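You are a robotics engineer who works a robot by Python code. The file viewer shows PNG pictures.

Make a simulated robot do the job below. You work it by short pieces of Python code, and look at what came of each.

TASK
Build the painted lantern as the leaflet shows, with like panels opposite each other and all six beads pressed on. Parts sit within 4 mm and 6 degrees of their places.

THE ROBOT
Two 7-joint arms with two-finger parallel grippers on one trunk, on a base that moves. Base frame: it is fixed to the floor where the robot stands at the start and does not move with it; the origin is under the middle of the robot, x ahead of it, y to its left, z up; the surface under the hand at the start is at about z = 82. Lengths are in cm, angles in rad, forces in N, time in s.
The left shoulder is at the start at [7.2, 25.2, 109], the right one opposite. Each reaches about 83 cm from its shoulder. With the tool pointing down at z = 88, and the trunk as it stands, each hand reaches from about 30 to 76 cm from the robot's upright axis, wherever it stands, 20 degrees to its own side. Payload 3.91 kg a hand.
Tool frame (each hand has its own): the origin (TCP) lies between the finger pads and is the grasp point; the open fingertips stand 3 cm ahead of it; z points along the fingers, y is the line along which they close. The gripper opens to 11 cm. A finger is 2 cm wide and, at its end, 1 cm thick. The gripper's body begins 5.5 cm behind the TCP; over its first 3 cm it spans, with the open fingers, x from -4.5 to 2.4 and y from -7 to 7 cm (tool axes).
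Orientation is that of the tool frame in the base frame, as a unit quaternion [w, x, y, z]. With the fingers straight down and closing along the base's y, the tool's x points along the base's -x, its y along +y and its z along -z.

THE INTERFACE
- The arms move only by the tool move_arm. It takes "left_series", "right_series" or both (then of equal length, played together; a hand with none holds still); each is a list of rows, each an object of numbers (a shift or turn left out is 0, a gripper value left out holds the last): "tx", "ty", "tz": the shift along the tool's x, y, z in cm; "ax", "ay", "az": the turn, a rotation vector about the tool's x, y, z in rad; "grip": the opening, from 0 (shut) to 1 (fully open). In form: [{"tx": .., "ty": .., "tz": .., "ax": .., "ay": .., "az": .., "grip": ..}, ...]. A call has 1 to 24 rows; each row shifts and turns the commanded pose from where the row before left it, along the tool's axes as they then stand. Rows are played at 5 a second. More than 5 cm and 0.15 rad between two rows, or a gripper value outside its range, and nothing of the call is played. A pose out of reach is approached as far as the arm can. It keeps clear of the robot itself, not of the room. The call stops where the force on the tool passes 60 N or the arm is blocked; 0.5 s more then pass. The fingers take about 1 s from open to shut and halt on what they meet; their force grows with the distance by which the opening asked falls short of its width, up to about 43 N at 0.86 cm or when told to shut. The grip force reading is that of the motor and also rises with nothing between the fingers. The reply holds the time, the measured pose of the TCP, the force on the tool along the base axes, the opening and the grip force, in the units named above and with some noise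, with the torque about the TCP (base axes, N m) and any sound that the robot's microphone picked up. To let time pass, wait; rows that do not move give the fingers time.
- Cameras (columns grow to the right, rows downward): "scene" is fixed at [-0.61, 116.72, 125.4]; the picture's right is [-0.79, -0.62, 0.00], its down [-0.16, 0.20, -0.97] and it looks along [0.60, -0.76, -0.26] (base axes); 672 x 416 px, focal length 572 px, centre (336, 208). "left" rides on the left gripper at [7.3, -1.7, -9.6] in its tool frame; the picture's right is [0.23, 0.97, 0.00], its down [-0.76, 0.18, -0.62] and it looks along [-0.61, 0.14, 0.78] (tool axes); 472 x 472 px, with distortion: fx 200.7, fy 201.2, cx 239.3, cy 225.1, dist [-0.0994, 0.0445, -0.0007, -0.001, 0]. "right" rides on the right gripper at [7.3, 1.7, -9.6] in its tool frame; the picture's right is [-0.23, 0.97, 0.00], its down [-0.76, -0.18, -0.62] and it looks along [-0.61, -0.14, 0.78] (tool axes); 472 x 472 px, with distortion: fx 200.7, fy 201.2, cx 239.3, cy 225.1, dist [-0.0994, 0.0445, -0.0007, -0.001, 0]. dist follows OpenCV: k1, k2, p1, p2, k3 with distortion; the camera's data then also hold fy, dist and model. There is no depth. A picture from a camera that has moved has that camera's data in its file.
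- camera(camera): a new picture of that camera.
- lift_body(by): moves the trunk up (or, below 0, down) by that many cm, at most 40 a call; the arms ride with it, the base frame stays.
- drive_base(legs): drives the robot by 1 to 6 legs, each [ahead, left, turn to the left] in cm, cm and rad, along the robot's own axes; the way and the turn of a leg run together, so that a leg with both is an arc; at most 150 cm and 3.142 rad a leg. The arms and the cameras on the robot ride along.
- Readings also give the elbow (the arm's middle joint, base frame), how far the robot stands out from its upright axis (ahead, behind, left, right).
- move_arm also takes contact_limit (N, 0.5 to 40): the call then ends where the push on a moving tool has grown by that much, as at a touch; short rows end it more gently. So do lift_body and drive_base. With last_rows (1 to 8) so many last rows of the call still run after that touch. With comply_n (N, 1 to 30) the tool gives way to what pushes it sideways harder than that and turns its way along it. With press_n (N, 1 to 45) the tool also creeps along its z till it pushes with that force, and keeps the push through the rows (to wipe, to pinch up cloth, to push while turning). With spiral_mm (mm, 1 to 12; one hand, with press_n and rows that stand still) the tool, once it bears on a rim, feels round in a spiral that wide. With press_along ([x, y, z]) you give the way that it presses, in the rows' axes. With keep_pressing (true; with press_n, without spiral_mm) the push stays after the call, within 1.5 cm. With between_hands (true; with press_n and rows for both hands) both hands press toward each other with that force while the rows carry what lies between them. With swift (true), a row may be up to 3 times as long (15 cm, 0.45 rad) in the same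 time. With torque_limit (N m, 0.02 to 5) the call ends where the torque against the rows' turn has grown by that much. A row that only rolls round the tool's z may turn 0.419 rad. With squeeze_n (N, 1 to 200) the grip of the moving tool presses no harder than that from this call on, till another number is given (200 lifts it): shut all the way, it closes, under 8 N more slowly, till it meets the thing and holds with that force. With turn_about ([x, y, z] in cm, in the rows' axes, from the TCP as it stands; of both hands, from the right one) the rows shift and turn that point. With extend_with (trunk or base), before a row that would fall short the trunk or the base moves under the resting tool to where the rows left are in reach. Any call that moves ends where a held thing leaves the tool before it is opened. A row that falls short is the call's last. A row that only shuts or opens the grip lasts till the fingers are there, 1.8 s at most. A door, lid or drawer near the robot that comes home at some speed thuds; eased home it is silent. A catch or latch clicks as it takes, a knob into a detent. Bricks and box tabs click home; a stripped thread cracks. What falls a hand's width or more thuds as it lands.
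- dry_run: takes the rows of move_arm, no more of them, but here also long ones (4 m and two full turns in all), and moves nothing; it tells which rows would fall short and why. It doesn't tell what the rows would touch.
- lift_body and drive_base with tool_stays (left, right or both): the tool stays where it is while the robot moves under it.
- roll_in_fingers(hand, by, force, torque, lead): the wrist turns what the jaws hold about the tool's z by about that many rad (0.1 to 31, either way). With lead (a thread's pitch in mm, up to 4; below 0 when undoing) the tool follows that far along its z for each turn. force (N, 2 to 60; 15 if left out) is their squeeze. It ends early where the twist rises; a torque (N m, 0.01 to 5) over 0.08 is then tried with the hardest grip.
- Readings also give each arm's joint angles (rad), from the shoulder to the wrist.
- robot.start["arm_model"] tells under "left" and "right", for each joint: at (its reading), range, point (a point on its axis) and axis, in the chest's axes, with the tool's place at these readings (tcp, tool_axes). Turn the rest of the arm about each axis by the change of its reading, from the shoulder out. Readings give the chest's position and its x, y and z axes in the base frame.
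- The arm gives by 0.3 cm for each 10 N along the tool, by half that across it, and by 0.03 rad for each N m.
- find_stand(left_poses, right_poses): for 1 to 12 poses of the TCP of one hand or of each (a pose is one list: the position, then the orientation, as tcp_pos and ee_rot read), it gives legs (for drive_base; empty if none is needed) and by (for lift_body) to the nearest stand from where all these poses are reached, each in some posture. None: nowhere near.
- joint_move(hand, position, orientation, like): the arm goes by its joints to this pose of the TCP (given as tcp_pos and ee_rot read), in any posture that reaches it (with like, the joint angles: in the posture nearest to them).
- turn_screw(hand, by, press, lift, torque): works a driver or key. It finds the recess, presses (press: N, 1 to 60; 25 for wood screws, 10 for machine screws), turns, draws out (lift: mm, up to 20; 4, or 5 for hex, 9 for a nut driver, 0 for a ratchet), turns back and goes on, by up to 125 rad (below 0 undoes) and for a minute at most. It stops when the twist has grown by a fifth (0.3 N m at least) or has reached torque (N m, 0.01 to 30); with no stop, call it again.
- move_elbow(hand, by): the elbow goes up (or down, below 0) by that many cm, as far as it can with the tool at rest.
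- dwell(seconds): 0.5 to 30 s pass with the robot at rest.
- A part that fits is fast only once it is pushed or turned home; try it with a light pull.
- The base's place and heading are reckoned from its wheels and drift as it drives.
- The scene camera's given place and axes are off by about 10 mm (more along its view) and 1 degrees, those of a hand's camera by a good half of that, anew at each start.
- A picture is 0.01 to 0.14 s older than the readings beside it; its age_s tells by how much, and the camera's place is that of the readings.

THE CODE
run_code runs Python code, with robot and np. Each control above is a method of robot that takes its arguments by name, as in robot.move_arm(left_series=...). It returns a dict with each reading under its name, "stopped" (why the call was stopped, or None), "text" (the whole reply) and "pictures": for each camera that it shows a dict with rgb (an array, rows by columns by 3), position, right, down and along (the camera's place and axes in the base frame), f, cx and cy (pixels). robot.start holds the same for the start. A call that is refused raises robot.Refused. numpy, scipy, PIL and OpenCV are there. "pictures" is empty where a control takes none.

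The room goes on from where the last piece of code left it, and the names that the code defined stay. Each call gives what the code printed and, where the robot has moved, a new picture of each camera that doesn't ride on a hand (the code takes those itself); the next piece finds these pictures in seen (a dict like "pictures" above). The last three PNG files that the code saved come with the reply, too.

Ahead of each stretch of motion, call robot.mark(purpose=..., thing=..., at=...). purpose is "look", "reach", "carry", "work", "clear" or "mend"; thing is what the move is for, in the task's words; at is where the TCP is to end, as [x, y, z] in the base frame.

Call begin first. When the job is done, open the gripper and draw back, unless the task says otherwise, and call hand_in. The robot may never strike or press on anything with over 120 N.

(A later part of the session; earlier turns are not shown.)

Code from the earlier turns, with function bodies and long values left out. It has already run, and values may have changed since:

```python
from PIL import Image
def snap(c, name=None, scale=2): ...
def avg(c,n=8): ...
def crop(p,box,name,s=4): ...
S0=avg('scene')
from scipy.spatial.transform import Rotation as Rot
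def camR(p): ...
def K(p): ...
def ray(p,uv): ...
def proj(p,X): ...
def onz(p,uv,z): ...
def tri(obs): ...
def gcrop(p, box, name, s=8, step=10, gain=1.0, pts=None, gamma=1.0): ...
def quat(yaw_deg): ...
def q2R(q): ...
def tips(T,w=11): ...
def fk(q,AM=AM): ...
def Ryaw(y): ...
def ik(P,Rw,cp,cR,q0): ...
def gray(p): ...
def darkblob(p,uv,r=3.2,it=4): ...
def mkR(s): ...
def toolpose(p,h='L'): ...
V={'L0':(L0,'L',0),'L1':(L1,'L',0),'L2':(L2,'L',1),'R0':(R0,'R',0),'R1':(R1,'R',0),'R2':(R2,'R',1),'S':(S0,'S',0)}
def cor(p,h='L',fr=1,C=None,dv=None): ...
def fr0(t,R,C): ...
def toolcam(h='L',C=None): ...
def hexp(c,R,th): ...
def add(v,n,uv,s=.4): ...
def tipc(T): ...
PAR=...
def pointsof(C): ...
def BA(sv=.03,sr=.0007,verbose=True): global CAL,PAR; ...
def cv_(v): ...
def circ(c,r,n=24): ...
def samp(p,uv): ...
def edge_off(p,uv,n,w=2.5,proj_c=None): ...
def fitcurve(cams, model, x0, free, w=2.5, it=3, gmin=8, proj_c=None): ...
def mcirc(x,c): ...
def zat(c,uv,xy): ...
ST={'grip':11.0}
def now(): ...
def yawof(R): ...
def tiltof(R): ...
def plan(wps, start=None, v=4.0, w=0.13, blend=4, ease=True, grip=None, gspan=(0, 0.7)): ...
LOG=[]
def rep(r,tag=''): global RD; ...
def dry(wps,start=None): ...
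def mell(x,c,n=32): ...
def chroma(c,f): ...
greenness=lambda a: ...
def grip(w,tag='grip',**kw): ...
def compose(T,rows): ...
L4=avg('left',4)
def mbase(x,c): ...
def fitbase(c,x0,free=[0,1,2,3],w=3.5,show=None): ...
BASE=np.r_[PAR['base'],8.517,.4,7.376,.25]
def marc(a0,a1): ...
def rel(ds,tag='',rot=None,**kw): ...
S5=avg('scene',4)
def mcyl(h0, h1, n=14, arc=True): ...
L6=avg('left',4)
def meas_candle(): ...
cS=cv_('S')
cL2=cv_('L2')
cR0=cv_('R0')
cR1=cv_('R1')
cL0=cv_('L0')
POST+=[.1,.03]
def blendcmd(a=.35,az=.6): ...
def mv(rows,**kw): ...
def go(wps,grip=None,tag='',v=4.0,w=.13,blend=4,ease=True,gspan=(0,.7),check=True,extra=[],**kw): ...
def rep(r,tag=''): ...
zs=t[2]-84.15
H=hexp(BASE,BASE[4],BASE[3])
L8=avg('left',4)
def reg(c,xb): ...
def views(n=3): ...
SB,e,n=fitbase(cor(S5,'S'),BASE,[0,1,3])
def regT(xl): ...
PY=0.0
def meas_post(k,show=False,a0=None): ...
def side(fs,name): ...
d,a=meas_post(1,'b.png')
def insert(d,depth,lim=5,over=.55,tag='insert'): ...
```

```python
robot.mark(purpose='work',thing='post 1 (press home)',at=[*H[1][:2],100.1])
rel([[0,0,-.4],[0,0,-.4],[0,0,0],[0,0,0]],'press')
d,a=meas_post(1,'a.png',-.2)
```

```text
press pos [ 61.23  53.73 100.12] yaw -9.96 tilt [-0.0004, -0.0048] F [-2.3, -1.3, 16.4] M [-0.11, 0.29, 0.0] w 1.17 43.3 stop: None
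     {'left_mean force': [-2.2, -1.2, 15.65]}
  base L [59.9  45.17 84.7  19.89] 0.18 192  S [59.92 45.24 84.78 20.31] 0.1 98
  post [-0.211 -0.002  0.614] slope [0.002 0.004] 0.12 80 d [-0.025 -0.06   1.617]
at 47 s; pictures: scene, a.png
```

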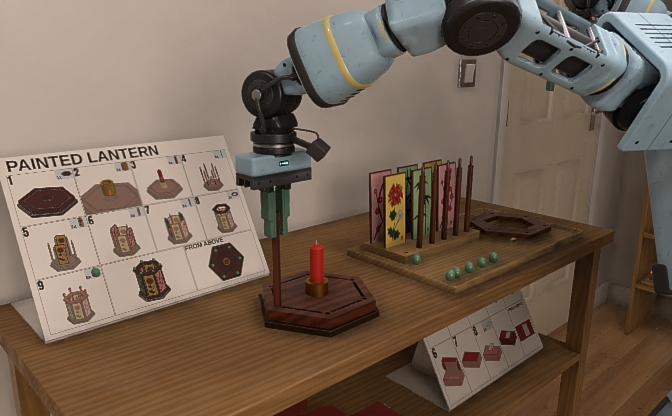

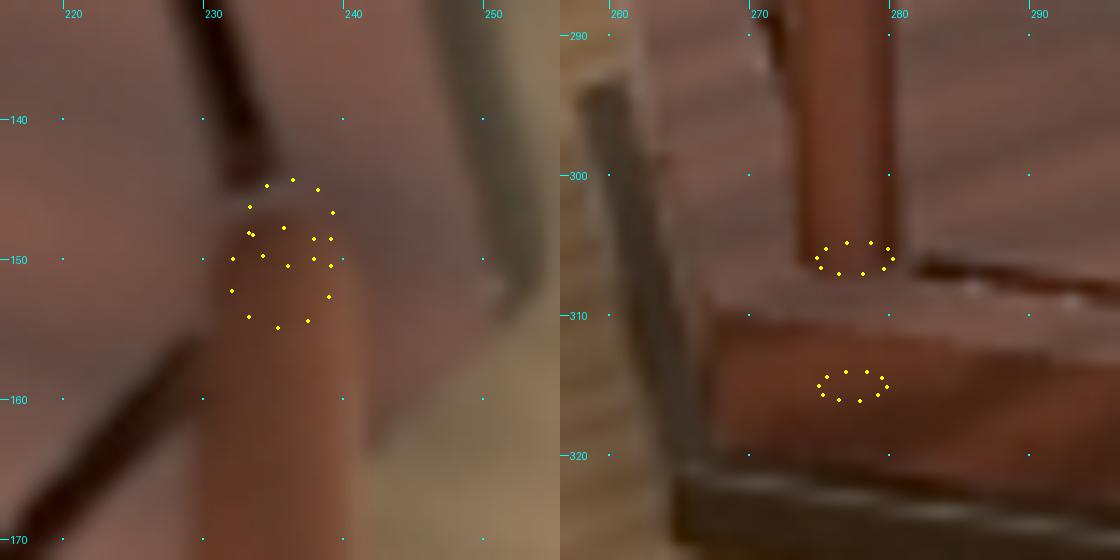

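```python
SB[3]=20.08
def views(n=3):
    l=cor(avg('left',n));s=cor(avg('scene',n),'S')
    xl,e1,n1=fitbase(l,BASE);xs,e2,n2=fitbase(s,SB,[0,1])
    print('  base L',xl[:4].round(2),e1,n1,' S',xs[:2].round(2),e2,n2)
    return reg(l,xl),reg(s,xs),xl
def release(thing,w=2.9,ztop=107.5):
    t,R=now();robot.mark(purpose='clear',thing=thing,at=[float(t[0]),float(t[1]),ztop])
    F=RD.get('left_mean force',RD['left_wrist_force'])[2]
    rows=[{'tz':-float((F-1.5)/21)}] if F>3 else []
    r=mv(rows+[{'grip':w/11}]);rep(r,'open')
def fetch_post(i,k,via=[]):
    global zs,a0
    t=ST['cmd'][0];p=POST[i]+[.12,.03]
    robot.mark(purpose='reach',thing='post %d'%(i+1),at=[*p,99.5])
    go([([t[0],t[1],109],-10),([*p,109],-10),([*p,99.5],-10)],blend=3,tag='at post')
    t,R=now();e=R.T@(np.r_[POST[i],t[2]]-t);print('  post in tool',e.round(2));assert abs(e[0])<.45 and abs(e[1])<.3
    r=grip(0);assert 1.05<r['left_gripper_width']<1.3
    t,R=now();zs=t[2]-84.15;g=H[k][:2]+t[:2]-POST[i];a0=e[0];tc=ST['cmd'][0]
    g=H[k][:2]-(R@[e[0],0,0])[:2]+[.08,.05]
    robot.mark(purpose='carry',thing='post %d'%(i+1),at=[*g,100.1])
    go([([tc[0],tc[1],zs+89.3],-10)]+[([*q,zs+89.3],-10) for q in via]+[([*g,zs+89],-10),([*g,zs+87.45],-10)],blend=[2]+[5]*len(via)+[1.5],tag='over hole')
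def set_post(i,k):
    d,a=meas_post(k,False,a0);assert np.hypot(*d[:2])<.7
    rel([[d[0]*.7,d[1]*.7,(d[2]+.35)*.5],[d[0]*.3,d[1]*.3,(d[2]+.35)*.5]],'align')
    d,a=meas_post(k,'a.png',a[0]);assert np.hypot(*d[:2])<.25
    dep=insert(d,1.62)
    if dep>1.2:
        robot.mark(purpose='work',thing='post %d (press home)'%(i+1),at=[*H[k][:2],100.1])
        rel([[0,0,-.35],[0,0,-.3],[0,0,0],[0,0,0]],'press')
    d,a=meas_post(k,'b.png',a[0]);return d
release('post 1');fetch_post(1,2,[(56,25)]);d=set_post(1,2)
```

```text
open pos [61.28 53.82 99.92] yaw -9.92 tilt [-0.0018, -0.0032] F [-0.3, -0.1, 0.5] M [-0.01, 0.02, 0.02] w 2.88 0.0 stop: None
at post pos [58.62 11.7  99.33] yaw -9.94 tilt [0.0008, -0.0053] F [-0.3, 0.4, 0.7] M [-0.01, 0.01, 0.02] w 2.88 0.1 stop: None
  post in tool [ 0.05 -0.21  0.  ]
grip pos [58.62 11.68 99.35] yaw -9.95 tilt [0.0009, -0.0057] F [0.4, -0.2, -0.5] M [0.0, -0.01, -0.01] w 1.16 42.9 stop: None
     {'left_mean force': [0.27, 0.15, 0.34]}
over hole pos [ 53.67  50.71 102.65] yaw -10.07 tilt [0.0009, 0.0021] F [-1.3, -0.3, 0.4] M [0.01, 0.03, 0.01] w 1.16 43.4 stop: None
  base L [59.89 45.03 84.84 19.77] 0.15 129  S [59.92 45.23] 0.09 95
  post [ 0.177 -0.006  0.624] slope [ 0.005 -0.003] 0.03 80 d [-0.114 -0.249 -0.906]
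align pos [ 53.41  50.53 102.11] yaw -9.97 tilt [0.0023, 0.0014] F [0.6, -0.6, -0.8] M [0.03, 0.01, -0.01] w 1.16 42.1 stop: None
  base L [59.82 45.06 84.8  19.9 ] 0.18 123  S [59.93 45.22] 0.1 83
  post [0.126 0.003 0.625] slope [-0.005 -0.001] 0.08 80 d [-0.029 -0.021 -0.408]
insert pos [ 53.51  50.46 100.04] yaw -10.06 tilt [0.0022, 0.0023] F [-0.2, 0.7, -0.2] M [0.04, 0.03, 0.02] w 1.16 43.0 stop: stopped in row 11 (left hand): the force on the tool changed by as much as was asked; the 
  depth 1.66
press pos [ 53.49  50.57 100.06] yaw -10.00 tilt [0.0018, 0.0074] F [-1.0, 0.7, 15.6] M [0.1, 0.14, 0.01] w 1.16 43.0 stop: None
     {'left_mean force': [-1.01, 0.74, 14.47]}
  base L [59.88 45.23 84.79 19.82] 0.16 114  S [59.92 45.23] 0.09 80
  post [ 0.163 -0.001  0.621] slope [-0.001 -0.008] 0.04 80 d [ 0.015 -0.001  1.633]
at 60 s; pictures: scene, a.png, b.png
```

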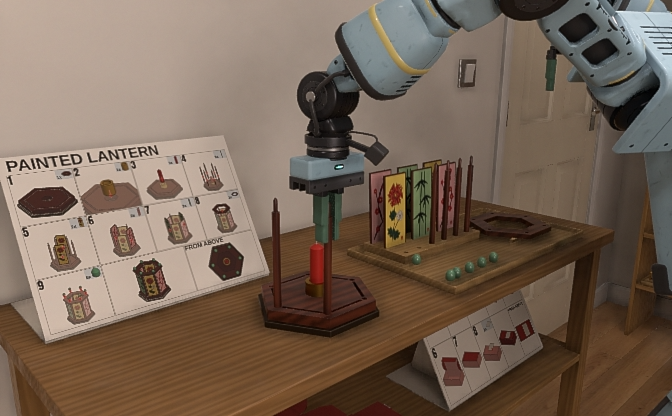

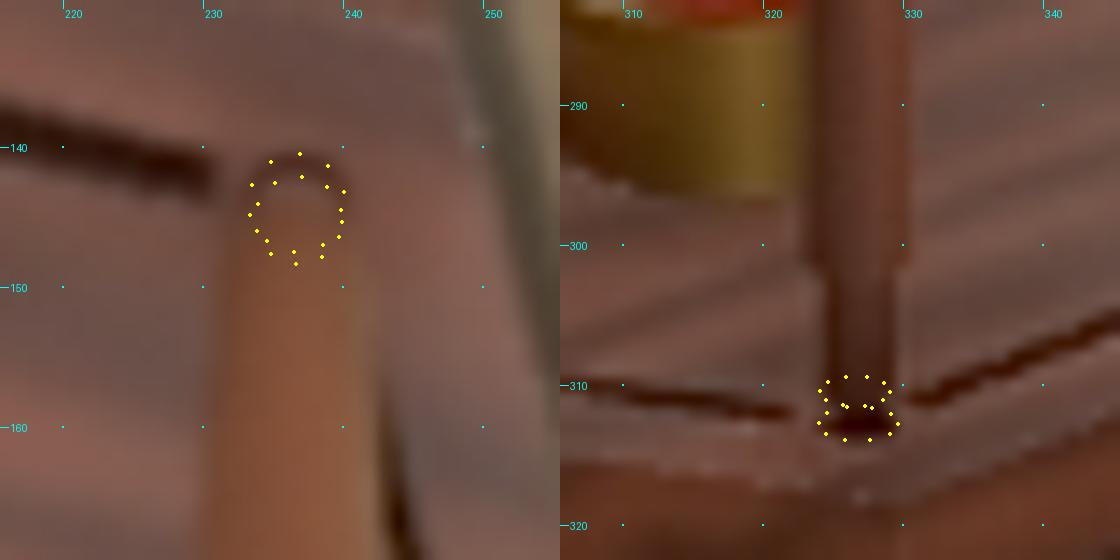

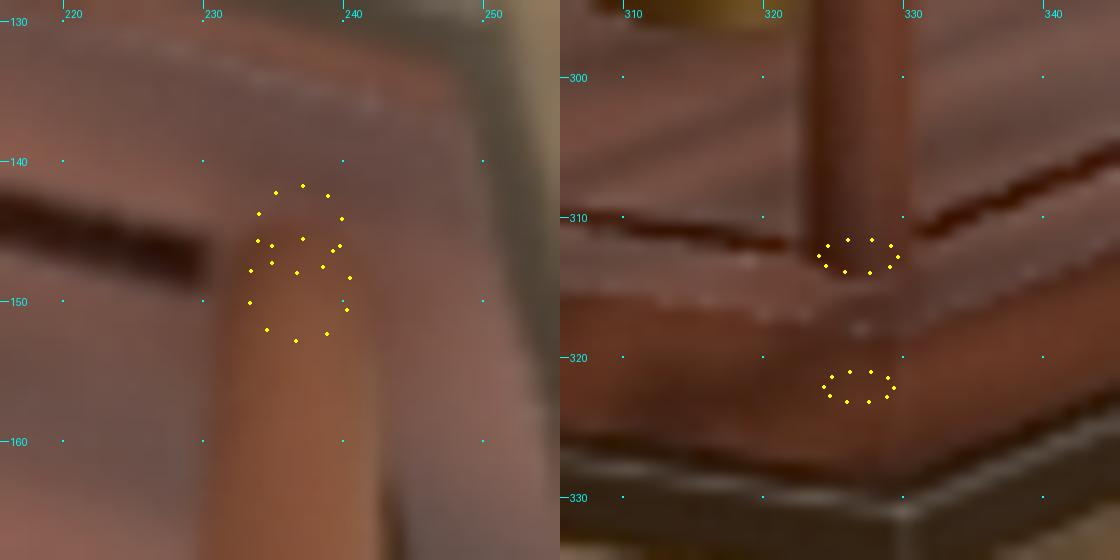

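```python
placed=[1,2]
def occl(s,P,marg=2.5):
    uv=proj(s,P);m=np.ones(len(P),bool)
    for c0,r,z1 in [(H[j],.6,103) for j in placed]+[(BASE[:3],1.2,93.5),(BASE[:3],2,87.2)]:
        z=np.linspace(84.8,z1,40);A=np.c_[np.tile(c0[:2],(40,1)),z];ua=proj(s,A);dist=np.linalg.norm(A[0,:2]-s['position'][:2]);rp=r*s['f']/((A[20]-s['position'])@s['along'])
        near=np.linalg.norm(P[:,:2]-s['position'][:2],axis=1)>dist
        m&=~(near&(np.linalg.norm(uv[:,None]-ua[None],axis=2).min(1)<rp+marg))
    return m
def meas_post(k,show=False,a0=None):
    l,s,xl=views();t,R=regT(xl)
    def full(a):
        b=t+R@[a[0],PY,zs];ax=R@[a[1],0,-1];return np.r_[b,a[2],ax[:2]/ax[2]]
    mc=mcyl(1.0,zs-3.6,40,False);a=[a0,0,.615];M=occl(s,mc(full(a),s)[0])
    m=lambda a,c:tuple(q[M] for q in mc(full(a),c))
    a,e,n=fitcurve([s],m,a,[0],w=2.5,it=2,gmin=10)
    a,e,n=fitcurve([s],m,a,[0,1],w=1.5,gmin=10);x=full(a)
    tip=x[:3]-1.7*np.array([x[4],x[5],1]);d=H[k]-tip
    print('  post',a.round(3),'slope',x[4:].round(3),e,n,'d',d.round(3))
    if show:
        P=np.r_[circ(tip,.4,10),circ(H[k],.45,10)]
        u=proj(l,tip)[0].astype(int);gcrop(l,(u[0]-20,u[1]-15,u[0]+20,u[1]+25),'t1.jpg',9,gamma=.7,pts=proj(l,P))
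        u=proj(s,tip)[0].astype(int);gcrop(s,(u[0]-20,u[1]-27,u[0]+20,u[1]+13),'t2.jpg',9,gamma=.7,pts=proj(s,P))
        side(['t1.jpg','t2.jpg'],show if isinstance(show,str) else 'a.png')
    return d,a
release('post 2');fetch_post(2,0,[(60,21)]);d=set_post(2,0)
```

```text
open pos [ 53.49  50.39 100.01] yaw -10.04 tilt [-0.0041, 0.0011] F [0.1, 0.1, 0.3] M [-0.02, 0.02, 0.01] w 2.84 0.0 stop: None
at post pos [57.79  7.18 99.31] yaw -9.94 tilt [0.0006, -0.0016] F [-0.5, -0.8, -1.7] M [0.0, 0.02, 0.02] w 2.84 0.1 stop: None
  post in tool [ 0.01 -0.02  0.  ]
grip pos [57.81  7.17 99.31] yaw -9.95 tilt [0.0004, -0.0017] F [-0.1, 0.0, 0.4] M [0.0, 0.02, -0.02] w 1.16 42.4 stop: None
     {'left_mean force': [-0.14, -0.32, -0.12]}
over hole pos [ 68.04  48.09 102.7 ] yaw -9.88 tilt [0.0014, 0.0004] F [0.1, 0.4, 0.5] M [-0.01, 0.04, -0.03] w 1.16 43.3 stop: None
  base L [59.9  45.11 84.68 19.93] 0.12 125  S [59.93 45.23] 0.08 78
  post [0.18  0.001 0.615] slope [-0.002 -0.   ] 0.07 40 d [ 0.011 -0.113 -1.154]
align pos [ 68.12  48.08 102.06] yaw -9.85 tilt [0.0011, -0.0001] F [0.2, 0.3, 0.0] M [-0.02, 0.01, 0.01] w 1.16 43.1 stop: None
  base L [59.87 45.2  84.78 20.05] 0.11 122  S [59.93 45.22] 0.09 83
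  post [0.184 0.001 0.615] slope [-0.002  0.   ] 0.07 40 d [-0.087  0.01  -0.411]
insert pos [ 67.95  48.03 100.2 ] yaw -10.02 tilt [0.0049, -0.0005] F [-0.2, 0.9, -0.3] M [-0.02, -0.08, 0.02] w 1.16 43.0 stop: stopped in row 10 (left hand): the force on the tool changed by as much as was asked; the 
  depth 1.45
press pos [ 67.92  47.98 100.23] yaw -9.85 tilt [0.0092, 0.0016] F [0.8, -0.2, 10.1] M [-0.05, -0.03, 0.01] w 1.16 42.5 stop: None
     {'left_mean force': [0.59, 0.41, 10.68]}
  base L [59.9  45.12 84.81 19.9 ] 0.13 114  S [59.93 45.23] 0.08 77
  post [ 0.214 -0.005  0.615] slope [-0.004 -0.003] 0.12 40 d [ 0.055 -0.017  1.442]
at 74 s; pictures: scene, a.png, b.png
```

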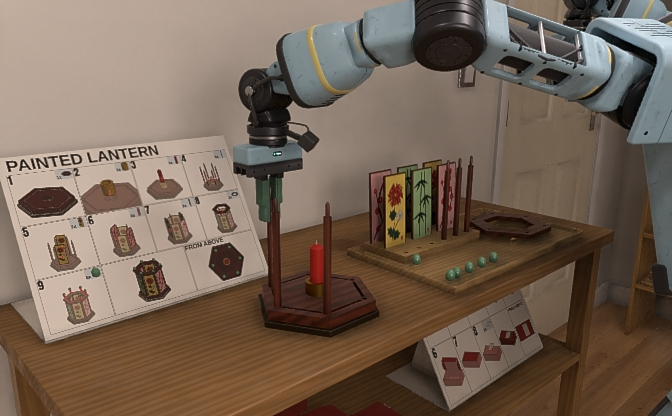

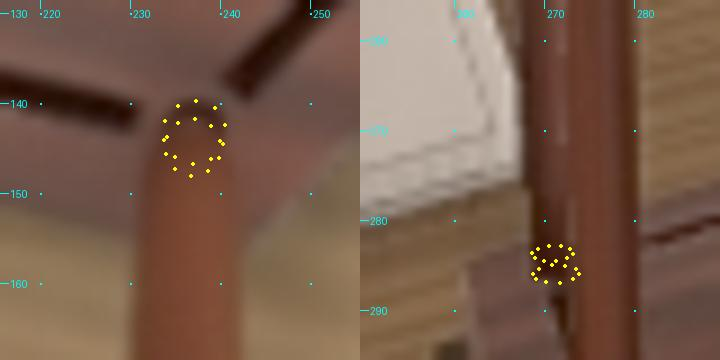

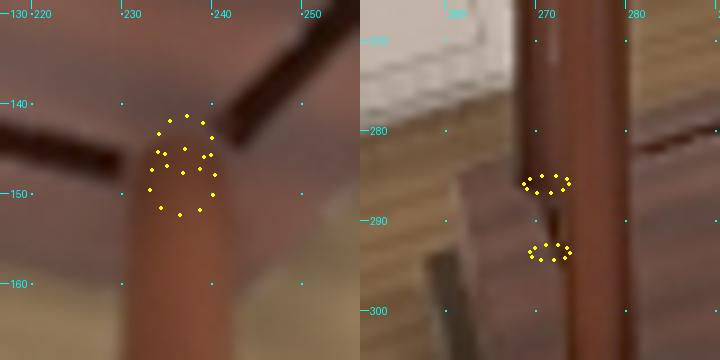

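```python
placed=[1,2,0]
release('post 3');fetch_post(3,3,[(56,22)]);d=set_post(3,3)
s=cor(avg('scene',3),'S');s=reg(s,SB)
gcrop(s,(255,170,345,230),'c.png',10,pts=proj(s,np.concatenate([[[*H[j][:2],z] for z in(100.78,103.03)] for j in placed])))
```

```text
open pos [67.93 48.12 99.84] yaw -9.86 tilt [-0.0039, 0.0018] F [0.0, -0.2, -0.2] M [0.03, 0.01, 0.01] w 2.87 0.0 stop: None
at post pos [57.1   2.8  99.44] yaw -10.30 tilt [0.0034, -0.0001] F [0.1, 0.6, 0.6] M [0.01, -0.03, 0.02] w 2.87 0.1 stop: None
  post in tool [ 0.1   0.02 -0.  ]
grip pos [57.1   2.79 99.45] yaw -10.30 tilt [0.0038, -0.0003] F [1.4, 0.3, -0.4] M [0.0, -0.01, -0.01] w 1.17 43.1 stop: None
     {'left_mean force': [-0.29, 0.0, -0.07]}
over hole pos [ 52.15  42.51 102.56] yaw -9.98 tilt [-0.0052, 0.0004] F [0.3, -0.1, -0.4] M [0.02, 0.02, -0.01] w 1.17 43.1 stop: None
  base L [59.97 45.11 84.74 19.86] 0.14 119  S [59.92 45.24] 0.08 70
  post [0.159 0.003 0.615] slope [0.002 0.   ] 0.16 80 d [ 0.045 -0.326 -0.825]
align pos [ 52.09  42.09 102.22] yaw -10.08 tilt [-0.0042, 0.0007] F [0.8, -0.6, -0.8] M [-0.02, -0.02, 0.01] w 1.17 43.2 stop: None
  base L [59.92 45.12 84.8  19.81] 0.14 114  S [59.93 45.23] 0.09 72
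  post [0.143 0.007 0.615] slope [-0.003  0.   ] 0.14 80 d [ 0.016  0.113 -0.421]
insert pos [ 52.08  42.13 100.04] yaw -9.97 tilt [-0.006, 0.0016] F [0.1, 0.5, 0.3] M [0.05, 0.02, -0.03] w 1.17 42.4 stop: stopped in row 11 (left hand): the force on the tool changed by as much as was asked; the 
  depth 1.76
press pos [ 52.1   42.14 100.03] yaw -9.94 tilt [-0.0066, 0.0012] F [-1.3, -0.6, 16.5] M [-0.04, 0.18, -0.02] w 1.17 42.5 stop: None
     {'left_mean force': [-1.23, 0.05, 15.79]}
  base L [59.88 45.07 84.69 20.03] 0.1 107  S [59.92 45.24] 0.11 69
  post [0.124 0.006 0.615] slope [ 0.001 -0.   ] 0.11 80 d [ 0.006 -0.023  1.66 ]
at 87 s; pictures: scene, a.png, b.png, c.png
```

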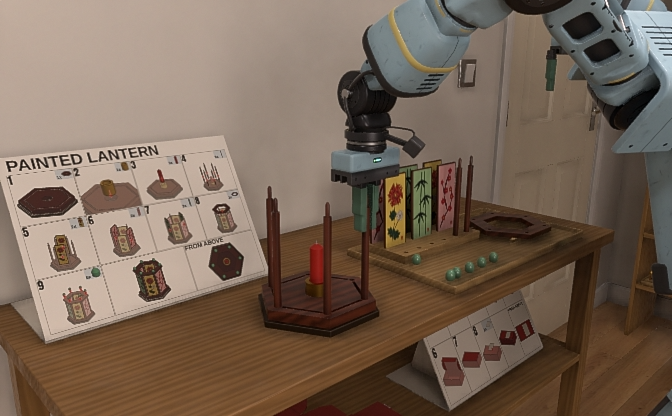

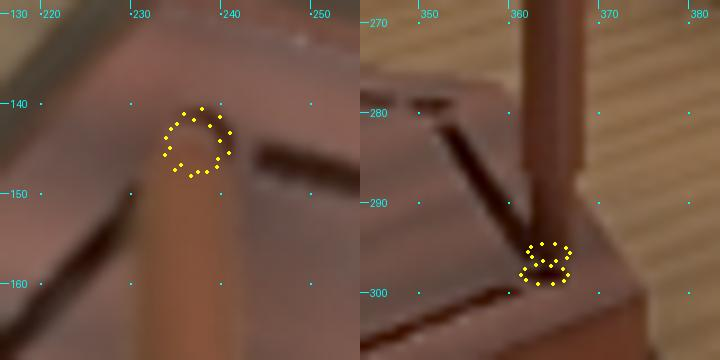

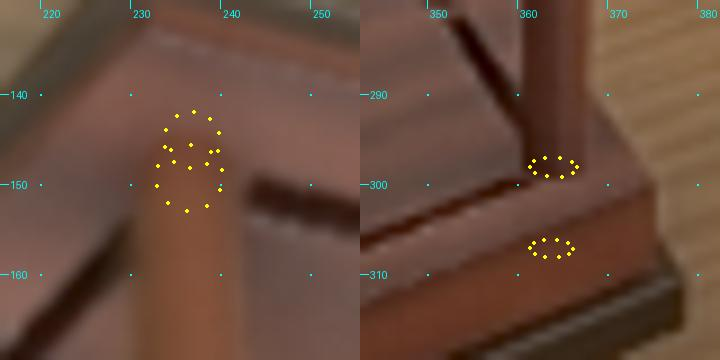

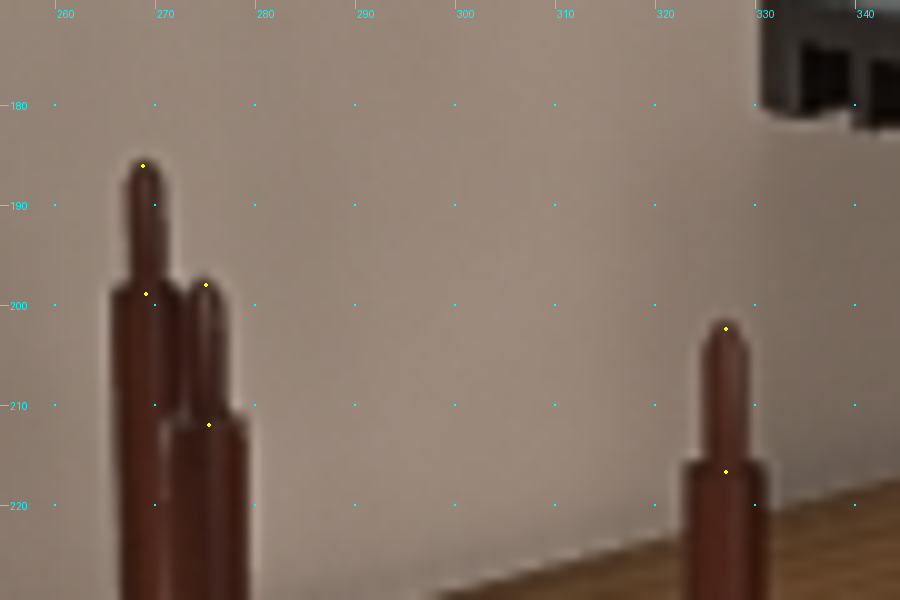

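```python
placed=[1,2,0,3]
release('post 4');fetch_post(4,5,[(60,21)]);d=set_post(4,5)
assert d[2]>1.35
placed=[1,2,0,3,5]
release('post 5');fetch_post(5,4,[]);d=set_post(5,4)
```

```text
open pos [ 52.08  42.12 100.03] yaw -9.95 tilt [-0.0069, 0.0012] F [-0.3, 0.7, 0.2] M [0.02, 0.02, -0.01] w 2.87 0.0 stop: None
at post pos [56.23 -1.31 99.59] yaw -9.90 tilt [0.0007, 0.0006] F [0.1, -0.1, -0.3] M [-0.03, -0.01, 0.02] w 2.87 0.0 stop: None
  post in tool [-0.04 -0.18 -0.  ]
grip pos [56.21 -1.34 99.55] yaw -9.90 tilt [0.0005, -0.0012] F [0.5, -0.2, 0.1] M [-0.03, 0.04, -0.01] w 1.18 42.0 stop: None
     {'left_mean force': [-0.06, -0.09, 0.14]}
over hole pos [ 66.37  39.69 102.88] yaw -9.82 tilt [0.0003, -0.0009] F [0.6, 0.2, -0.9] M [0.03, -0.04, -0.02] w 1.18 43.8 stop: None
  base L [59.87 45.15 84.73 19.99] 0.17 146  S [59.92 45.24] 0.1 77
  post [ 0.111 -0.005  0.615] slope [0.005 0.   ] 0.07 66 d [ 0.136 -0.017 -1.044]
align pos [ 66.47  39.71 102.14] yaw -9.81 tilt [-0.0012, -0.0001] F [0.2, -0.1, 0.4] M [-0.01, -0.03, -0.02] w 1.18 43.0 stop: None
  base L [59.77 45.14 84.75 19.87] 0.15 140  S [59.93 45.24] 0.11 79
  post [0.083 0.002 0.615] slope [-0.001  0.   ] 0.07 64 d [-0.084 -0.073 -0.287]
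insert pos [ 66.38  39.63 100.19] yaw -9.87 tilt [0.0004, -0.0015] F [0.0, -0.1, 0.2] M [0.04, -0.04, 0.02] w 1.18 42.4 stop: stopped in row 11 (left hand): the force on the tool changed by as much as was asked; the 
  depth 1.66
press pos [ 66.44  39.63 100.18] yaw -9.81 tilt [-0.0022, -0.0012] F [-1.5, -0.7, 13.9] M [-0.02, 0.21, 0.0] w 1.18 42.8 stop: None
     {'left_mean force': [-1.31, 0.54, 14.0]}
  base L [59.88 45.11 84.71 19.81] 0.16 131  S [59.93 45.24] 0.11 79
  post [ 0.129 -0.006  0.615] slope [0.008 0.   ] 0.07 57 d [ 0.118 -0.022  1.635]
open pos [ 66.38  39.58 100.19] yaw -10.25 tilt [-0.002, 0.0028] F [-0.6, 0.0, -0.4] M [0.0, -0.02, 0.02] w 2.85 0.0 stop: None
at post pos [55.46 -5.83 99.24] yaw -10.21 tilt [-0.0029, 0.0013] F [0.2, 0.0, -0.4] M [-0.02, -0.01, 0.01] w 2.85 0.2 stop: None
  post in tool [-0.    0.01 -0.  ]
grip pos [55.45 -5.84 99.24] yaw -10.22 tilt [-0.0026, 0.0013] F [0.3, -0.1, 0.6] M [0.03, -0.02, 0.0] w 1.16 43.3 stop: None
     {'left_mean force': [-0.01, -0.03, 0.09]}
over hole pos [ 58.39  36.62 102.61] yaw -10.30 tilt [-0.0012, 0.0009] F [0.1, 0.1, -0.4] M [0.0, 0.0, 0.03] w 1.16 42.9 stop: None
  base L [59.89 45.06 84.76 19.9 ] 0.15 120  S [59.92 45.24] 0.11 70
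  post [-0.036  0.003  0.615] slope [-0.002 -0.   ] 0.1 80 d [-0.013  0.044 -1.056]
align pos [ 58.35  36.78 101.84] yaw -10.29 tilt [-0.0052, 0.0008] F [0.2, -0.6, -0.1] M [0.0, -0.01, 0.0] w 1.16 42.9 stop: None
  base L [59.73 45.16 84.69 19.63] 0.17 109  S [59.92 45.24] 0.11 69
  post [0.056 0.003 0.615] slope [ 0.003 -0.   ] 0.1 80 d [-0.014 -0.018 -0.361]
insert pos [ 58.34  36.73 100.13] yaw -10.27 tilt [0.0005, 0.0009] F [0.4, 0.9, 0.2] M [-0.05, -0.03, -0.03] w 1.16 43.0 stop: stopped in row 10 (left hand): the force on the tool changed by as much as was asked; the 
  depth 1.35
press pos [ 58.34  36.71 100.13] yaw -10.30 tilt [0.0007, 0.0026] F [-1.3, 0.5, 16.2] M [0.02, 0.13, 0.02] w 1.16 43.0 stop: None
     {'left_mean force': [-0.5, 0.2, 16.22]}
  base L [59.92 45.06 84.84 19.96] 0.17 98  S [59.91 45.26] 0.18 66
  post [ 0.052 -0.009  0.615] slope [ 0.008 -0.004] 0.07 80 d [ 0.147 -0.089  1.502]
at 114 s; pictures: scene, a.png, b.png
```

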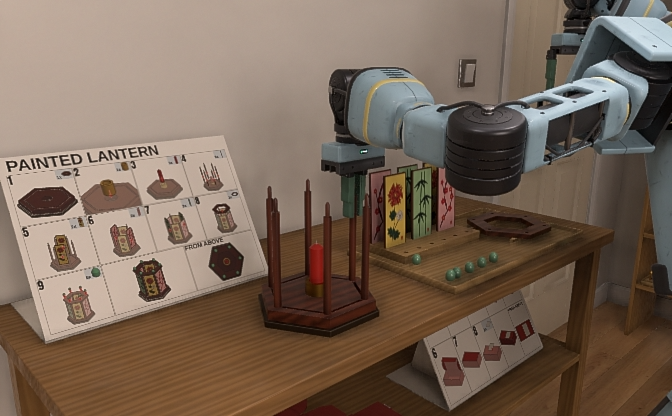

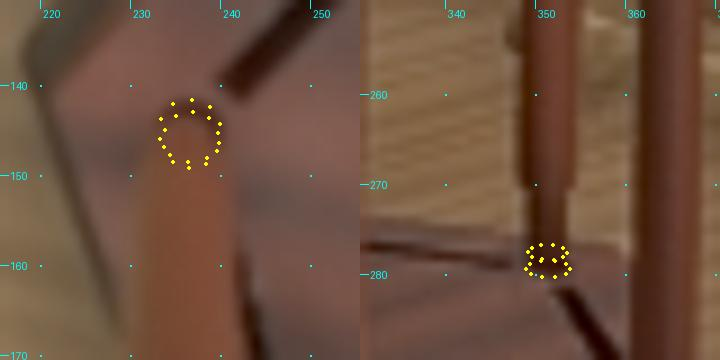

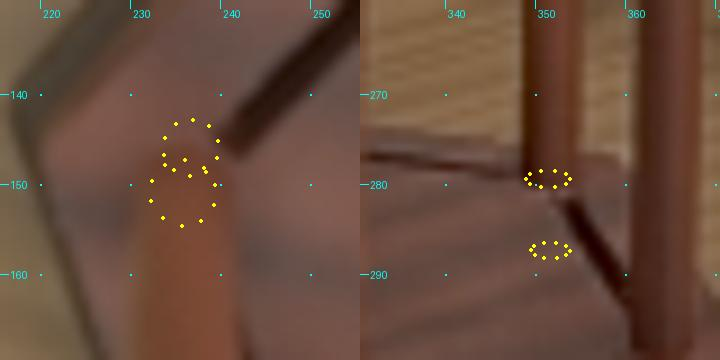

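```python
for tag,t,R,r in LOG:
    if tag in('at post','over hole','press'): print(tag,t.round(0),r['left_joint angles'],r['left_elbow'],r['chest position'])
# panel top corners (centre of the top edge ends): L2, R1/R0, scene
pc={'Yf':[[(cL2,(334.3,140.2)),(cS,(383.8,175.4))],[(cL2,(291.5,149)),(cS,(404.3,171.3)),(cL0,(43.8,243.6))]],
'Gf':[[(cL2,(275.3,152.3)),(cR1,(300,200.8)),(cR0,(317.8,241.2))],[(cL2,(234,161.5)),(cR1,(260.7,203.2)),(cR0,(266.5,243.7))]],
'Pf':[[(cL2,(219.8,165.3)),(cR1,(244.6,203.8)),(cR0,(246.8,245.2))],[(cL2,(181,174)),(cR1,(205.3,206.3)),(cR0,(196.3,248)),(cS,(454.5,161.2))]],
'Pb':[[(cL2,(333.4,165)),(cS,(369.5,172.5))],[(cL2,(293,173)),(cR1,(311,219.5)),(cR0,(329.7,260.2)),(cS,(390,168.5))]],
'Gb':[[(cL2,(278.5,175.8)),(cR1,(297.5,220.4)),(cR0,(312.5,261.2))],[(cL2,(240,183.5)),(cR1,(260,222.3)),(cR0,(265.3,263.7))]],
'Yb':[[(cL2,(226.7,186.8)),(cR1,(246.3,223.6)),(cR0,(248.3,265))],[(cL2,(190.3,194.4)),(cR1,(209.2,225.2)),(cR0,(202,267.7)),(cS,(440.7,158.7))]]}
PAN={}
for k,(a,b) in pc.items():
    A,ea=tri(a);B,eb=tri(b);PAN[k]=(A+B)/2;print(k,A,B,PAN[k],np.linalg.norm(A-B).round(2),np.degrees(np.arctan2(*(A-B)[1::-1])).round(1),np.abs(ea+eb).max())
```

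```text
over hole [60. 45. 91.] [0.829, 1.991, -1.312, 1.562, 2.082, -0.85, -0.091] [35.92, 44.63, 129.8] [3.49, -2.13, 120.31]
press [60. 45. 89.] [0.822, 1.93, -1.351, 1.527, 2.079, -0.796, -0.094] [37.01, 44.3, 127.82] [3.34, -2.18, 120.31]
press [60. 45. 88.] [0.82, 1.925, -1.349, 1.518, 2.077, -0.798, -0.094] [37.07, 44.67, 127.95] [3.34, -2.32, 120.39]
press [60. 45. 93.] [0.824, 2.011, -1.293, 1.567, 2.089, -0.866, -0.082] [35.62, 44.76, 130.34] [3.38, -2.16, 120.38]
at post [59. 16. 99.] [0.115, 2.15, -0.236, 2.032, 1.95, -0.923, 0.808] [42.83, 34.92, 136.06] [3.47, -2.06, 120.42]
over hole [ 61.  53. 103.] [0.895, 2.105, -1.262, 1.295, 2.243, -1.155, -0.398] [33.26, 44.39, 132.54] [3.62, -2.05, 120.33]
press [ 61.  54. 100.] [0.908, 2.047, -1.304, 1.257, 2.236, -1.122, -0.407] [34.27, 45.04, 130.73] [3.33, -2.22, 120.36]
at post [59. 12. 99.] [-0.044, 2.292, -0.122, 2.039, 2.054, -0.808, 0.855] [44.46, 30.11, 138.71] [3.51, -1.95, 120.32]
over hole [ 54.  51. 103.] [1.016, 2.311, -1.396, 1.662, 2.168, -1.033, -0.284] [26.74, 45.16, 136.06] [3.54, -2.13, 120.46]
press [ 53.  51. 100.] [1.019, 2.276, -1.443, 1.679, 2.14, -0.969, -0.257] [27.55, 45.83, 135.16] [3.42, -2.16, 120.42]
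at post [58.  7. 99.] [-0.152, 2.323, 0.047, 2.035, 2.035, -0.834, 0.981] [46.11, 27.45, 138.05] [3.56, -2.19, 120.16]
over hole [ 68.  48. 103.] [0.684, 1.937, -0.895, 1.141, 2.133, -1.267, -0.258] [38.23, 43.04, 129.59] [3.65, -2.11, 120.35]
press [ 68.  48. 100.] [0.663, 1.916, -0.937, 1.157, 2.152, -1.192, -0.258] [39.02, 43.07, 128.84] [3.46, -2.21, 120.49]
at post [57.  3. 99.] [-0.307, 2.299, 0.281, 2.012, 1.951, -0.922, 1.131] [48.06, 26.5, 136.19] [3.41, -2.1, 120.45]
over hole [ 52.  43. 103.] [1.054, 2.354, -1.304, 1.951, 2.019, -1.026, 0.031] [25.03, 45.33, 136.81] [3.46, -2.12, 120.42]
press [ 52.  42. 100.] [1.044, 2.309, -1.347, 1.951, 1.981, -0.965, 0.059] [26.43, 45.61, 135.56] [3.31, -2.26, 120.46]
at post [ 56.  -1. 100.] [-0.438, 2.332, 0.464, 1.972, 1.934, -0.976, 1.234] [49.19, 23.88, 134.74] [3.44, -1.95, 120.52]
over hole [ 66.  40. 103.] [0.852, 1.958, -0.888, 1.471, 1.958, -1.276, 0.068] [36.74, 44.12, 129.77] [3.46, -2.07, 120.53]
press [ 66.  40. 100.] [0.843, 1.922, -0.929, 1.463, 1.943, -1.223, 0.072] [37.72, 44.12, 128.59] [3.36, -2.15, 120.46]
at post [55. -6. 99.] [-0.606, 2.354, 0.698, 1.913, 1.88, -1.077, 1.33] [50.68, 21.67, 132.17] [3.56, -2.18, 120.5]
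over hole [ 58.  37. 103.] [-0.761, 1.114, 1.381, 1.862, 1.442, -1.845, 0.309] [30.51, 47.7, 113.91] [3.59, -2.19, 120.33]
press [ 58.  37. 100.] [-0.759, 1.094, 1.307, 1.861, 1.414, -1.777, 0.298] [30.22, 47.78, 113.25] [3.45, -2.11, 120.32]
Yf [ 65.067  16.193 100.029] [ 63.909   9.623 100.063] [ 64.488  12.908 100.046] 6.67 80.0 0.4
Gf [ 63.366   7.084 100.109] [ 62.197   0.548 100.072] [ 62.782   3.816 100.091] 6.64 79.9 0.4
Pf [61.91  -2.006 99.85 ] [ 60.617  -8.553 100.034] [61.263 -5.279 99.942] 6.68 78.8 0.7
Pb [ 69.152  15.507 100.016] [67.993  8.852 99.94 ] [68.572 12.18  99.978] 6.76 80.1 0.4
Gb [67.578  6.411 99.848] [66.377 -0.26  99.771] [66.977  3.076 99.809] 6.78 79.8 0.2
Yb [66.057 -2.703 99.745] [ 64.638  -9.261 100.046] [65.348 -5.982 99.895] 6.72 77.8 0.4
at 114 s; pictures: none, as the robot has not moved
```

```python
def moutl(x,c,g=None):
    g=GEO if g is None else g;P=[];Tn=[]
    for k in range(6):
        a=np.radians(x[3]+60*k+30);n=np.array([np.cos(a),np.sin(a),0]);t=np.array([-n[1],n[0],0])
        o=c['position']-BASE[:3];cands=[(g[0],0),(g[1],g[2]),(g[1],g[3])];c0=[(9.1,0),(9.5,-1.8),(9.5,-2.8)]
        j=int(np.argmax([(ap-o@n)/(o[2]-dz) for ap,dz in c0]));ap,dz=cands[j]
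        s=np.linspace(-4.6,4.6,20)[:,None];P.append(x[:3]+n*ap+[0,0,dz]+s*t);Tn.append(np.tile(t,(20,1)))
    return np.concatenate(P),np.concatenate(Tn)
GEO=np.array([9.1,9.5,-1.8,-2.8])
cs=[]
for p in (L4,L6,L8):
    c=cor(p);cs.append(reg(c,fitbase(c,BASE)[0]))
c=cv_('L0');cs.append(reg(c,fitbase(c,BASE)[0]));cs.append(reg(cor(S0,'S'),SB))
GEO,e,n=fitcurve(cs,lambda g,c:moutl(BASE,c,g),GEO,[0,1,2,3],w=2.5,proj_c=np.array([0,1.,0]));print(GEO,e,n)
for c in cs: print(fitcurve([c],moutl,BASE,[0,1,2,3],proj_c=np.array([0,1.,0])))
def slot(ang): a=np.radians(ang-20+BASE[3]);n=np.array([np.cos(a),np.sin(a),0]);return BASE[:3]+7.376*n,n
def segd(A,B,C,D):
    s=np.linspace(0,1,25)[:,None];P=A+s*(B-A);Q=C+s*(D-C);return np.linalg.norm(P[:,None]-Q[None],axis=2).min()
tdir=np.array([np.cos(np.radians(80)),np.sin(np.radians(80))])
def clearance(wps,start,inrack,inslots,blend):
    rows=plan(wps,start,blend=blend);obs=[(H[j][:2],H[j][:2],.6,'post%d'%j) for j in range(6)]
    obs+=[(PAN[k][:2]-3.35*tdir,PAN[k][:2]+3.35*tdir,.2,k) for k in inrack]
    for a in inslots: c,n=slot(a);t=np.array([-n[1],n[0]]);obs.append((c[:2]-3.35*t,c[:2]+3.35*t,.2,a))
    obs.append((np.array([77.5,39.]),np.array([85,81.]),0,'leaflet'))
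    out={}
    for i in range(len(rows)):
      for f in(.5,1):
        t,R=compose(start,rows[:i]+[{k:v*f for k,v in rows[i].items()}])
        for A,B,r,nm in obs: out[nm]=min(out.get(nm,99),round(segd(t[:2]-3.35*R[:2,0],t[:2]+3.35*R[:2,0],A,B)-r-.2,1))
    return len(rows),{k:float(v) for k,v in out.items() if v<4}
ZG=99.7;ZC=ZG+4.6;ZH=ZG+3.6
def ppath(name,ang,y0,y1,via):
    c,n=slot(ang);p=PAN[name]
    return [([p[0],p[1],ZC],y0)]+[([*q,ZC],y) for q,y in via]+[([*(c+5*n)[:2],ZC],y1),([*(c+2.0*n)[:2],ZH],y1)]
JOBS=[('Yf',170,-100,-100,[((49,26),-100)]),
('Yb',350,-100,-100,[((68.6,-6.3),-100),((72.6,16),-100)]),
('Pb',50,-100,-40,[((72,32),-100),((73.3,50),-75)]),
('Pf',230,-100,-40,[((56,-3),-100)]),
('Gf',110,80,20,[((57,8),80),((45,36),80),((47.5,54.5),50)]),
('Gb',290,80,20,[])]
rack=list(PAN);ins=[]
for nm,ang,y0,y1,via in JOBS:
    rack.remove(nm);w=ppath(nm,ang,y0,y1,via);print(nm,clearance(w,(np.r_[PAN[nm][:2],ZG],Ryaw(y0)),rack,ins,[1.5]+[4]*len(via)+[3]),
      dry([([58,36,110],-10),([*PAN[nm][:2],108],y0),([*PAN[nm][:2],ZG],y0)]+w));ins.append(ang)
```

```text
[ 9.084  9.648 -3.075 -2.938] 0.15 503
(array([59.867, 45.173, 84.78 , 20.022,  8.517,  0.45 ,  7.376,  0.265]), np.float64(0.13), 101)
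(array([59.927, 45.195, 84.755, 20.015,  8.517,  0.45 ,  7.376,  0.265]), np.float64(0.15), 71)
(array([59.844, 45.224, 84.827, 19.519,  8.517,  0.45 ,  7.376,  0.265]), np.float64(0.21), 104)
(array([59.829, 45.162, 84.866, 19.566,  8.517,  0.45 ,  7.376,  0.265]), np.float64(0.19), 117)
(array([59.944, 45.077, 84.715, 19.743,  8.517,  0.45 ,  7.376,  0.265]), np.float64(0.11), 119)
Yf (15, {'post2': 1.4, 'post3': 1.4, 'Gf': 2.2, 'Pb': 3.7}) every row is in reach
Yb (17, {'post0': 1.4, 'post5': 1.4, 'Pf': 3.7, 'Pb': 2.4, 'Gb': 1.8}) every row is in reach
Pb (18, {'post0': 1.4, 'post1': 1.4, 'Gb': 2.1, 350: 2.7}) every row is in reach
Pf (15, {'post3': 1.4, 'post4': 1.4, 'Gf': 2.1, 170: 2.7}) every row is in reach
Gf (22, {'post1': 1.4, 'post2': 1.4, 'Gb': 3.9, 170: 2.7, 50: 2.7}) every row is in reach
Gb (12, {'post4': 1.4, 'post5': 1.4, 350: 2.7, 230: 2.7}) every row is in reach
at 114 s; pictures: scene
```

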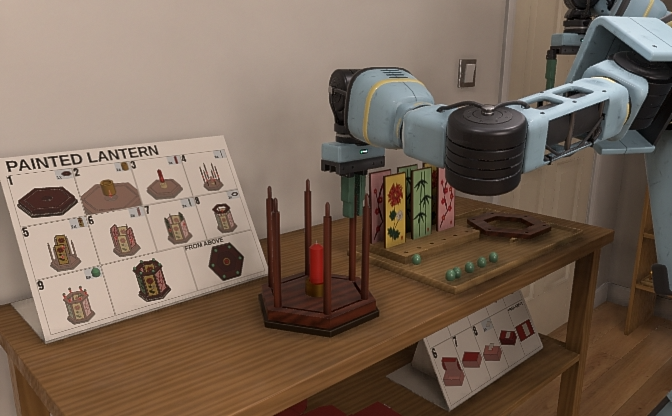

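```python
GEO[2]=-1.9;placed=[0,1,2,3,4,5]
release('post 6',w=2.6)
p=PAN['Yf'];t=ST['cmd'][0]
robot.mark(purpose='reach',thing='yellow panel 1',at=[p[0],p[1],ZG])
go([([t[0],t[1],109.5],-10),([p[0],p[1],109],-100),([p[0],p[1],104.3],-100)],blend=[3,2.5],tag='above panel',grip=2.2,gspan=(.5,1))
print(RD['left_joint angles'],RD['left_elbow'])
L9=avg('left',4);c=cor(L9);V['L9']=(L9,'L',1)
def pancorners(p,z=(100.0,84.15)): return np.array([[*(p[:2]+s*3.35*tdir),zz] for s in(-1,1) for zz in z])
gcrop(L9,(0,0,472,300),'a.png',3,step=20,pts=proj(c,np.r_[np.concatenate([pancorners(q) for q in PAN.values()]),np.array(list(pointsof(PAR).values()))[6:]]),gamma=.8)
```

```text
open pos [ 58.21  36.88 100.19] yaw -10.24 tilt [0.0011, 0.0013] F [0.6, -0.1, 0.0] M [-0.02, 0.0, -0.02] w 2.55 0.0 stop: None
above panel pos [ 64.42  12.89 104.21] yaw -99.93 tilt [0.0035, -0.0003] F [0.6, -0.7, -0.1] M [-0.02, -0.02, 0.01] w 2.16 0.0 stop: None
[-0.864, 1.728, 1.279, 1.805, 1.637, -1.616, -0.705] [46.14, 37.94, 121.65]
at 118 s; pictures: scene, a.png
```

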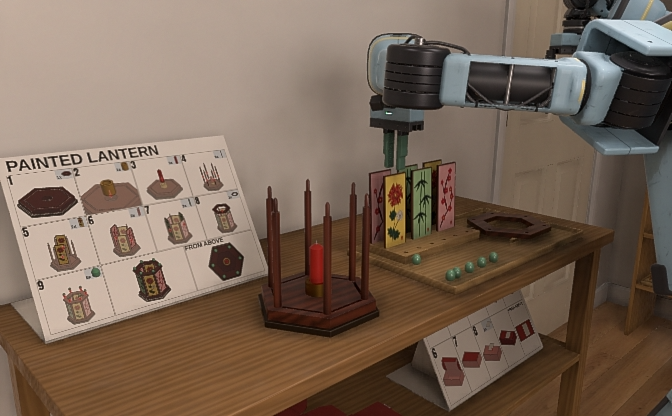

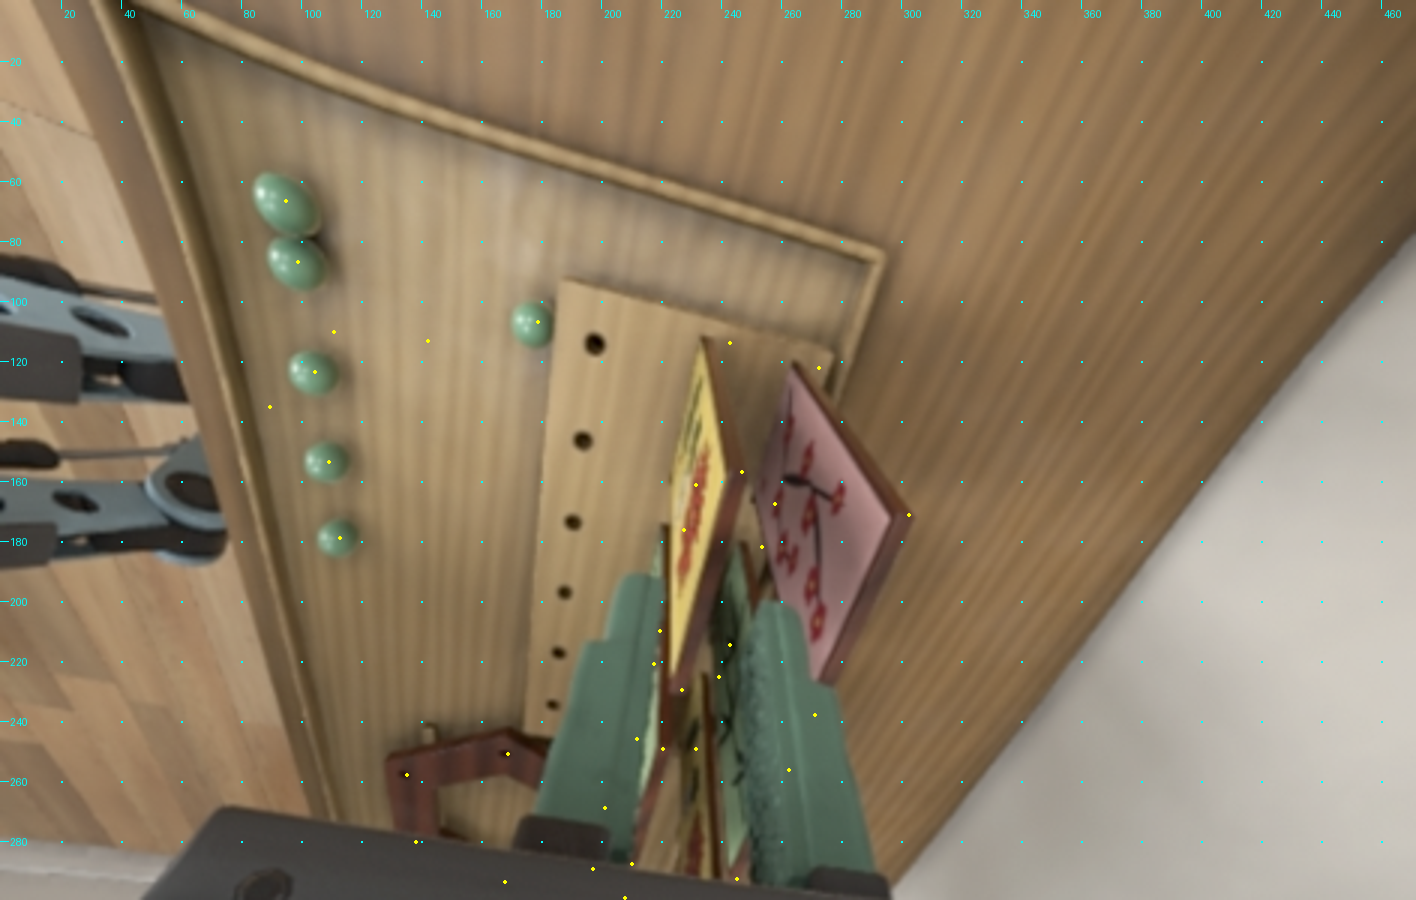

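```python
ndir=np.array([tdir[1],-tdir[0]])
def tn(p): return np.array([p[:2]@tdir,p[:2]@ndir])
for k,uv in enumerate([(197.8,114),(193.8,146.3),(190.5,173.5),(187.7,197),(185.7,217),(183.7,234.3)]): print(tn(onz(c,darkblob(L9,uv,3.8),84.15)),tn(POST[k]))
for k in PAN: print(k,tn(PAN[k]))
print('tcp',tn(now()[0]))
gcrop(L9,(205,100,315,240),'a.png',9,gamma=.8)
for uv,z in [((233.8,111.5),84.15),((244.8,156.5),100),((225,230),100),((264.5,120),84.15),((301,171.3),100)]: print(tn(onz(c,uv,z)))
```

```text
[25.832 55.487] [25.883 55.652]
[21.431 55.46 ] [21.486 55.65 ]
[17.034 55.441] [17.09  55.647]
[12.637 55.391] [12.693 55.644]
[ 8.235 55.405] [ 8.296 55.642]
[ 3.848 55.354] [ 3.899 55.639]
Yf [23.91  61.266]
Gf [14.66  61.165]
Pf [ 5.439 61.249]
Pb [23.902 65.416]
Gb [14.659 65.426]
Yb [ 5.456 65.394]
tcp [23.878 61.206]
[27.259 60.047]
[27.249 61.115]
[20.473 61.118]
[27.258 64.288]
[27.216 65.317]
at 118 s; pictures: a.png
```

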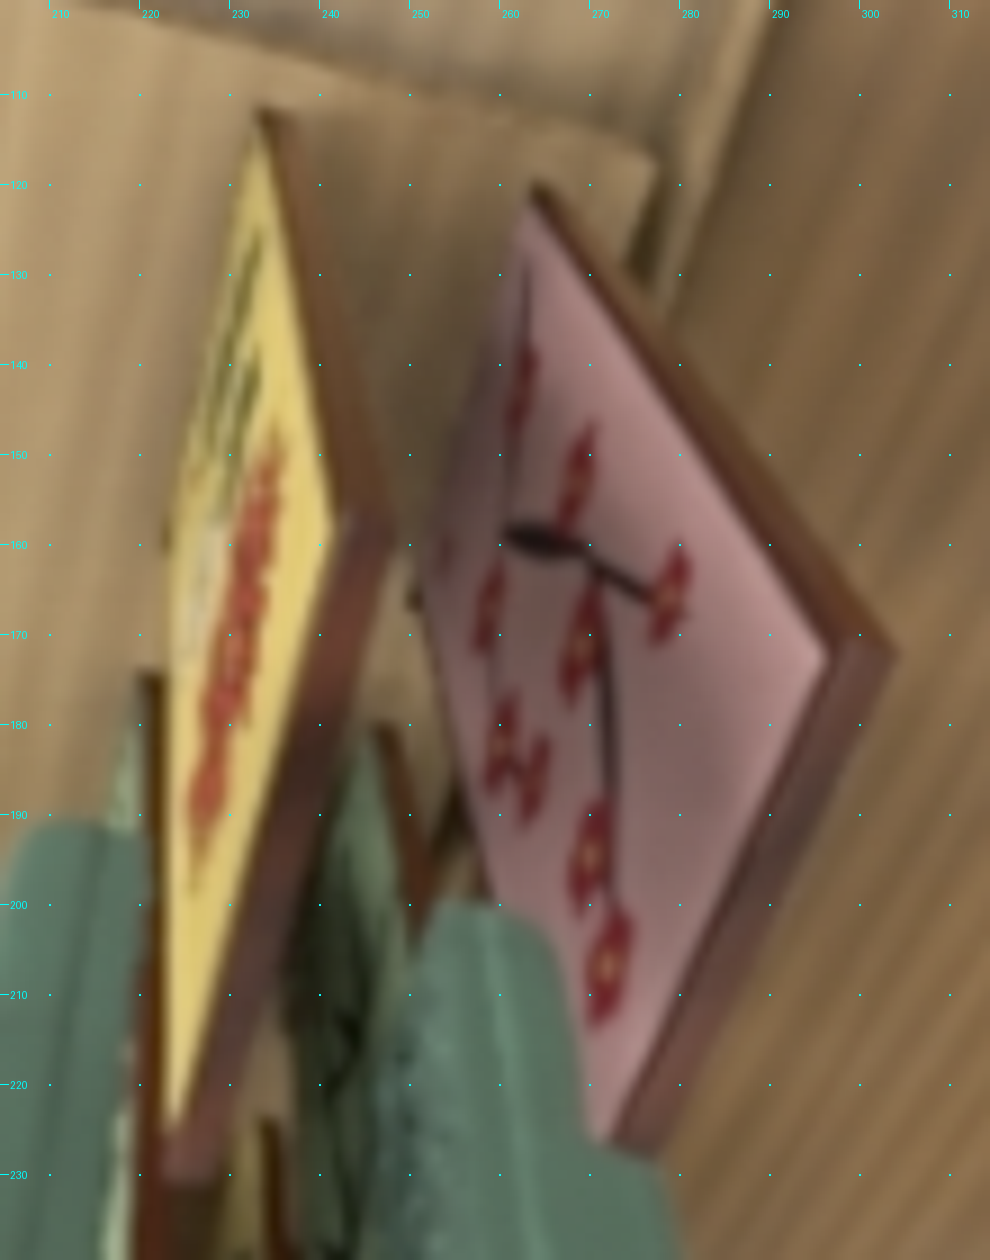

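```python
def Rlean(y,a=.055): return Rot.from_rotvec(a*np.r_[tdir,0]).as_matrix()@Ryaw(y)
print(Rlean(-100)[:,2],ndir)
def gpos(name,z,a=.055):
    t,n=tn(PAN[name]);n=(61.2 if name[1]=='f' else 65.38)-.066*16.7+a*(z-83.3);return np.r_[t*tdir+n*ndir,z]
go([(gpos('Yf',102.5),Rlean(-100)),(gpos('Yf',ZG),Rlean(-100))],tag='at panel',v=2.5,blend=1)
r=grip(0)
G=avg('left',3);gcrop(G,(190,110,290,290),'a.png',6,gamma=.8)
```

```text
[-0.054  0.01  -0.998] [ 0.985 -0.174]
at panel pos [64.14 13.06 99.66] yaw -99.91 tilt [-0.0541, 0.0075] F [0.3, 0.4, 0.2] M [-0.01, 0.0, 0.03] w 2.16 0.2 stop: None
grip pos [64.17 13.07 99.62] yaw -99.83 tilt [-0.049, 0.0065] F [2.1, -0.7, -0.1] M [0.0, -0.27, -0.03] w 0.43 42.7 stop: None
     {'left_mean force': [0.73, -0.49, -0.1]}
at 120 s; pictures: scene, a.png
```

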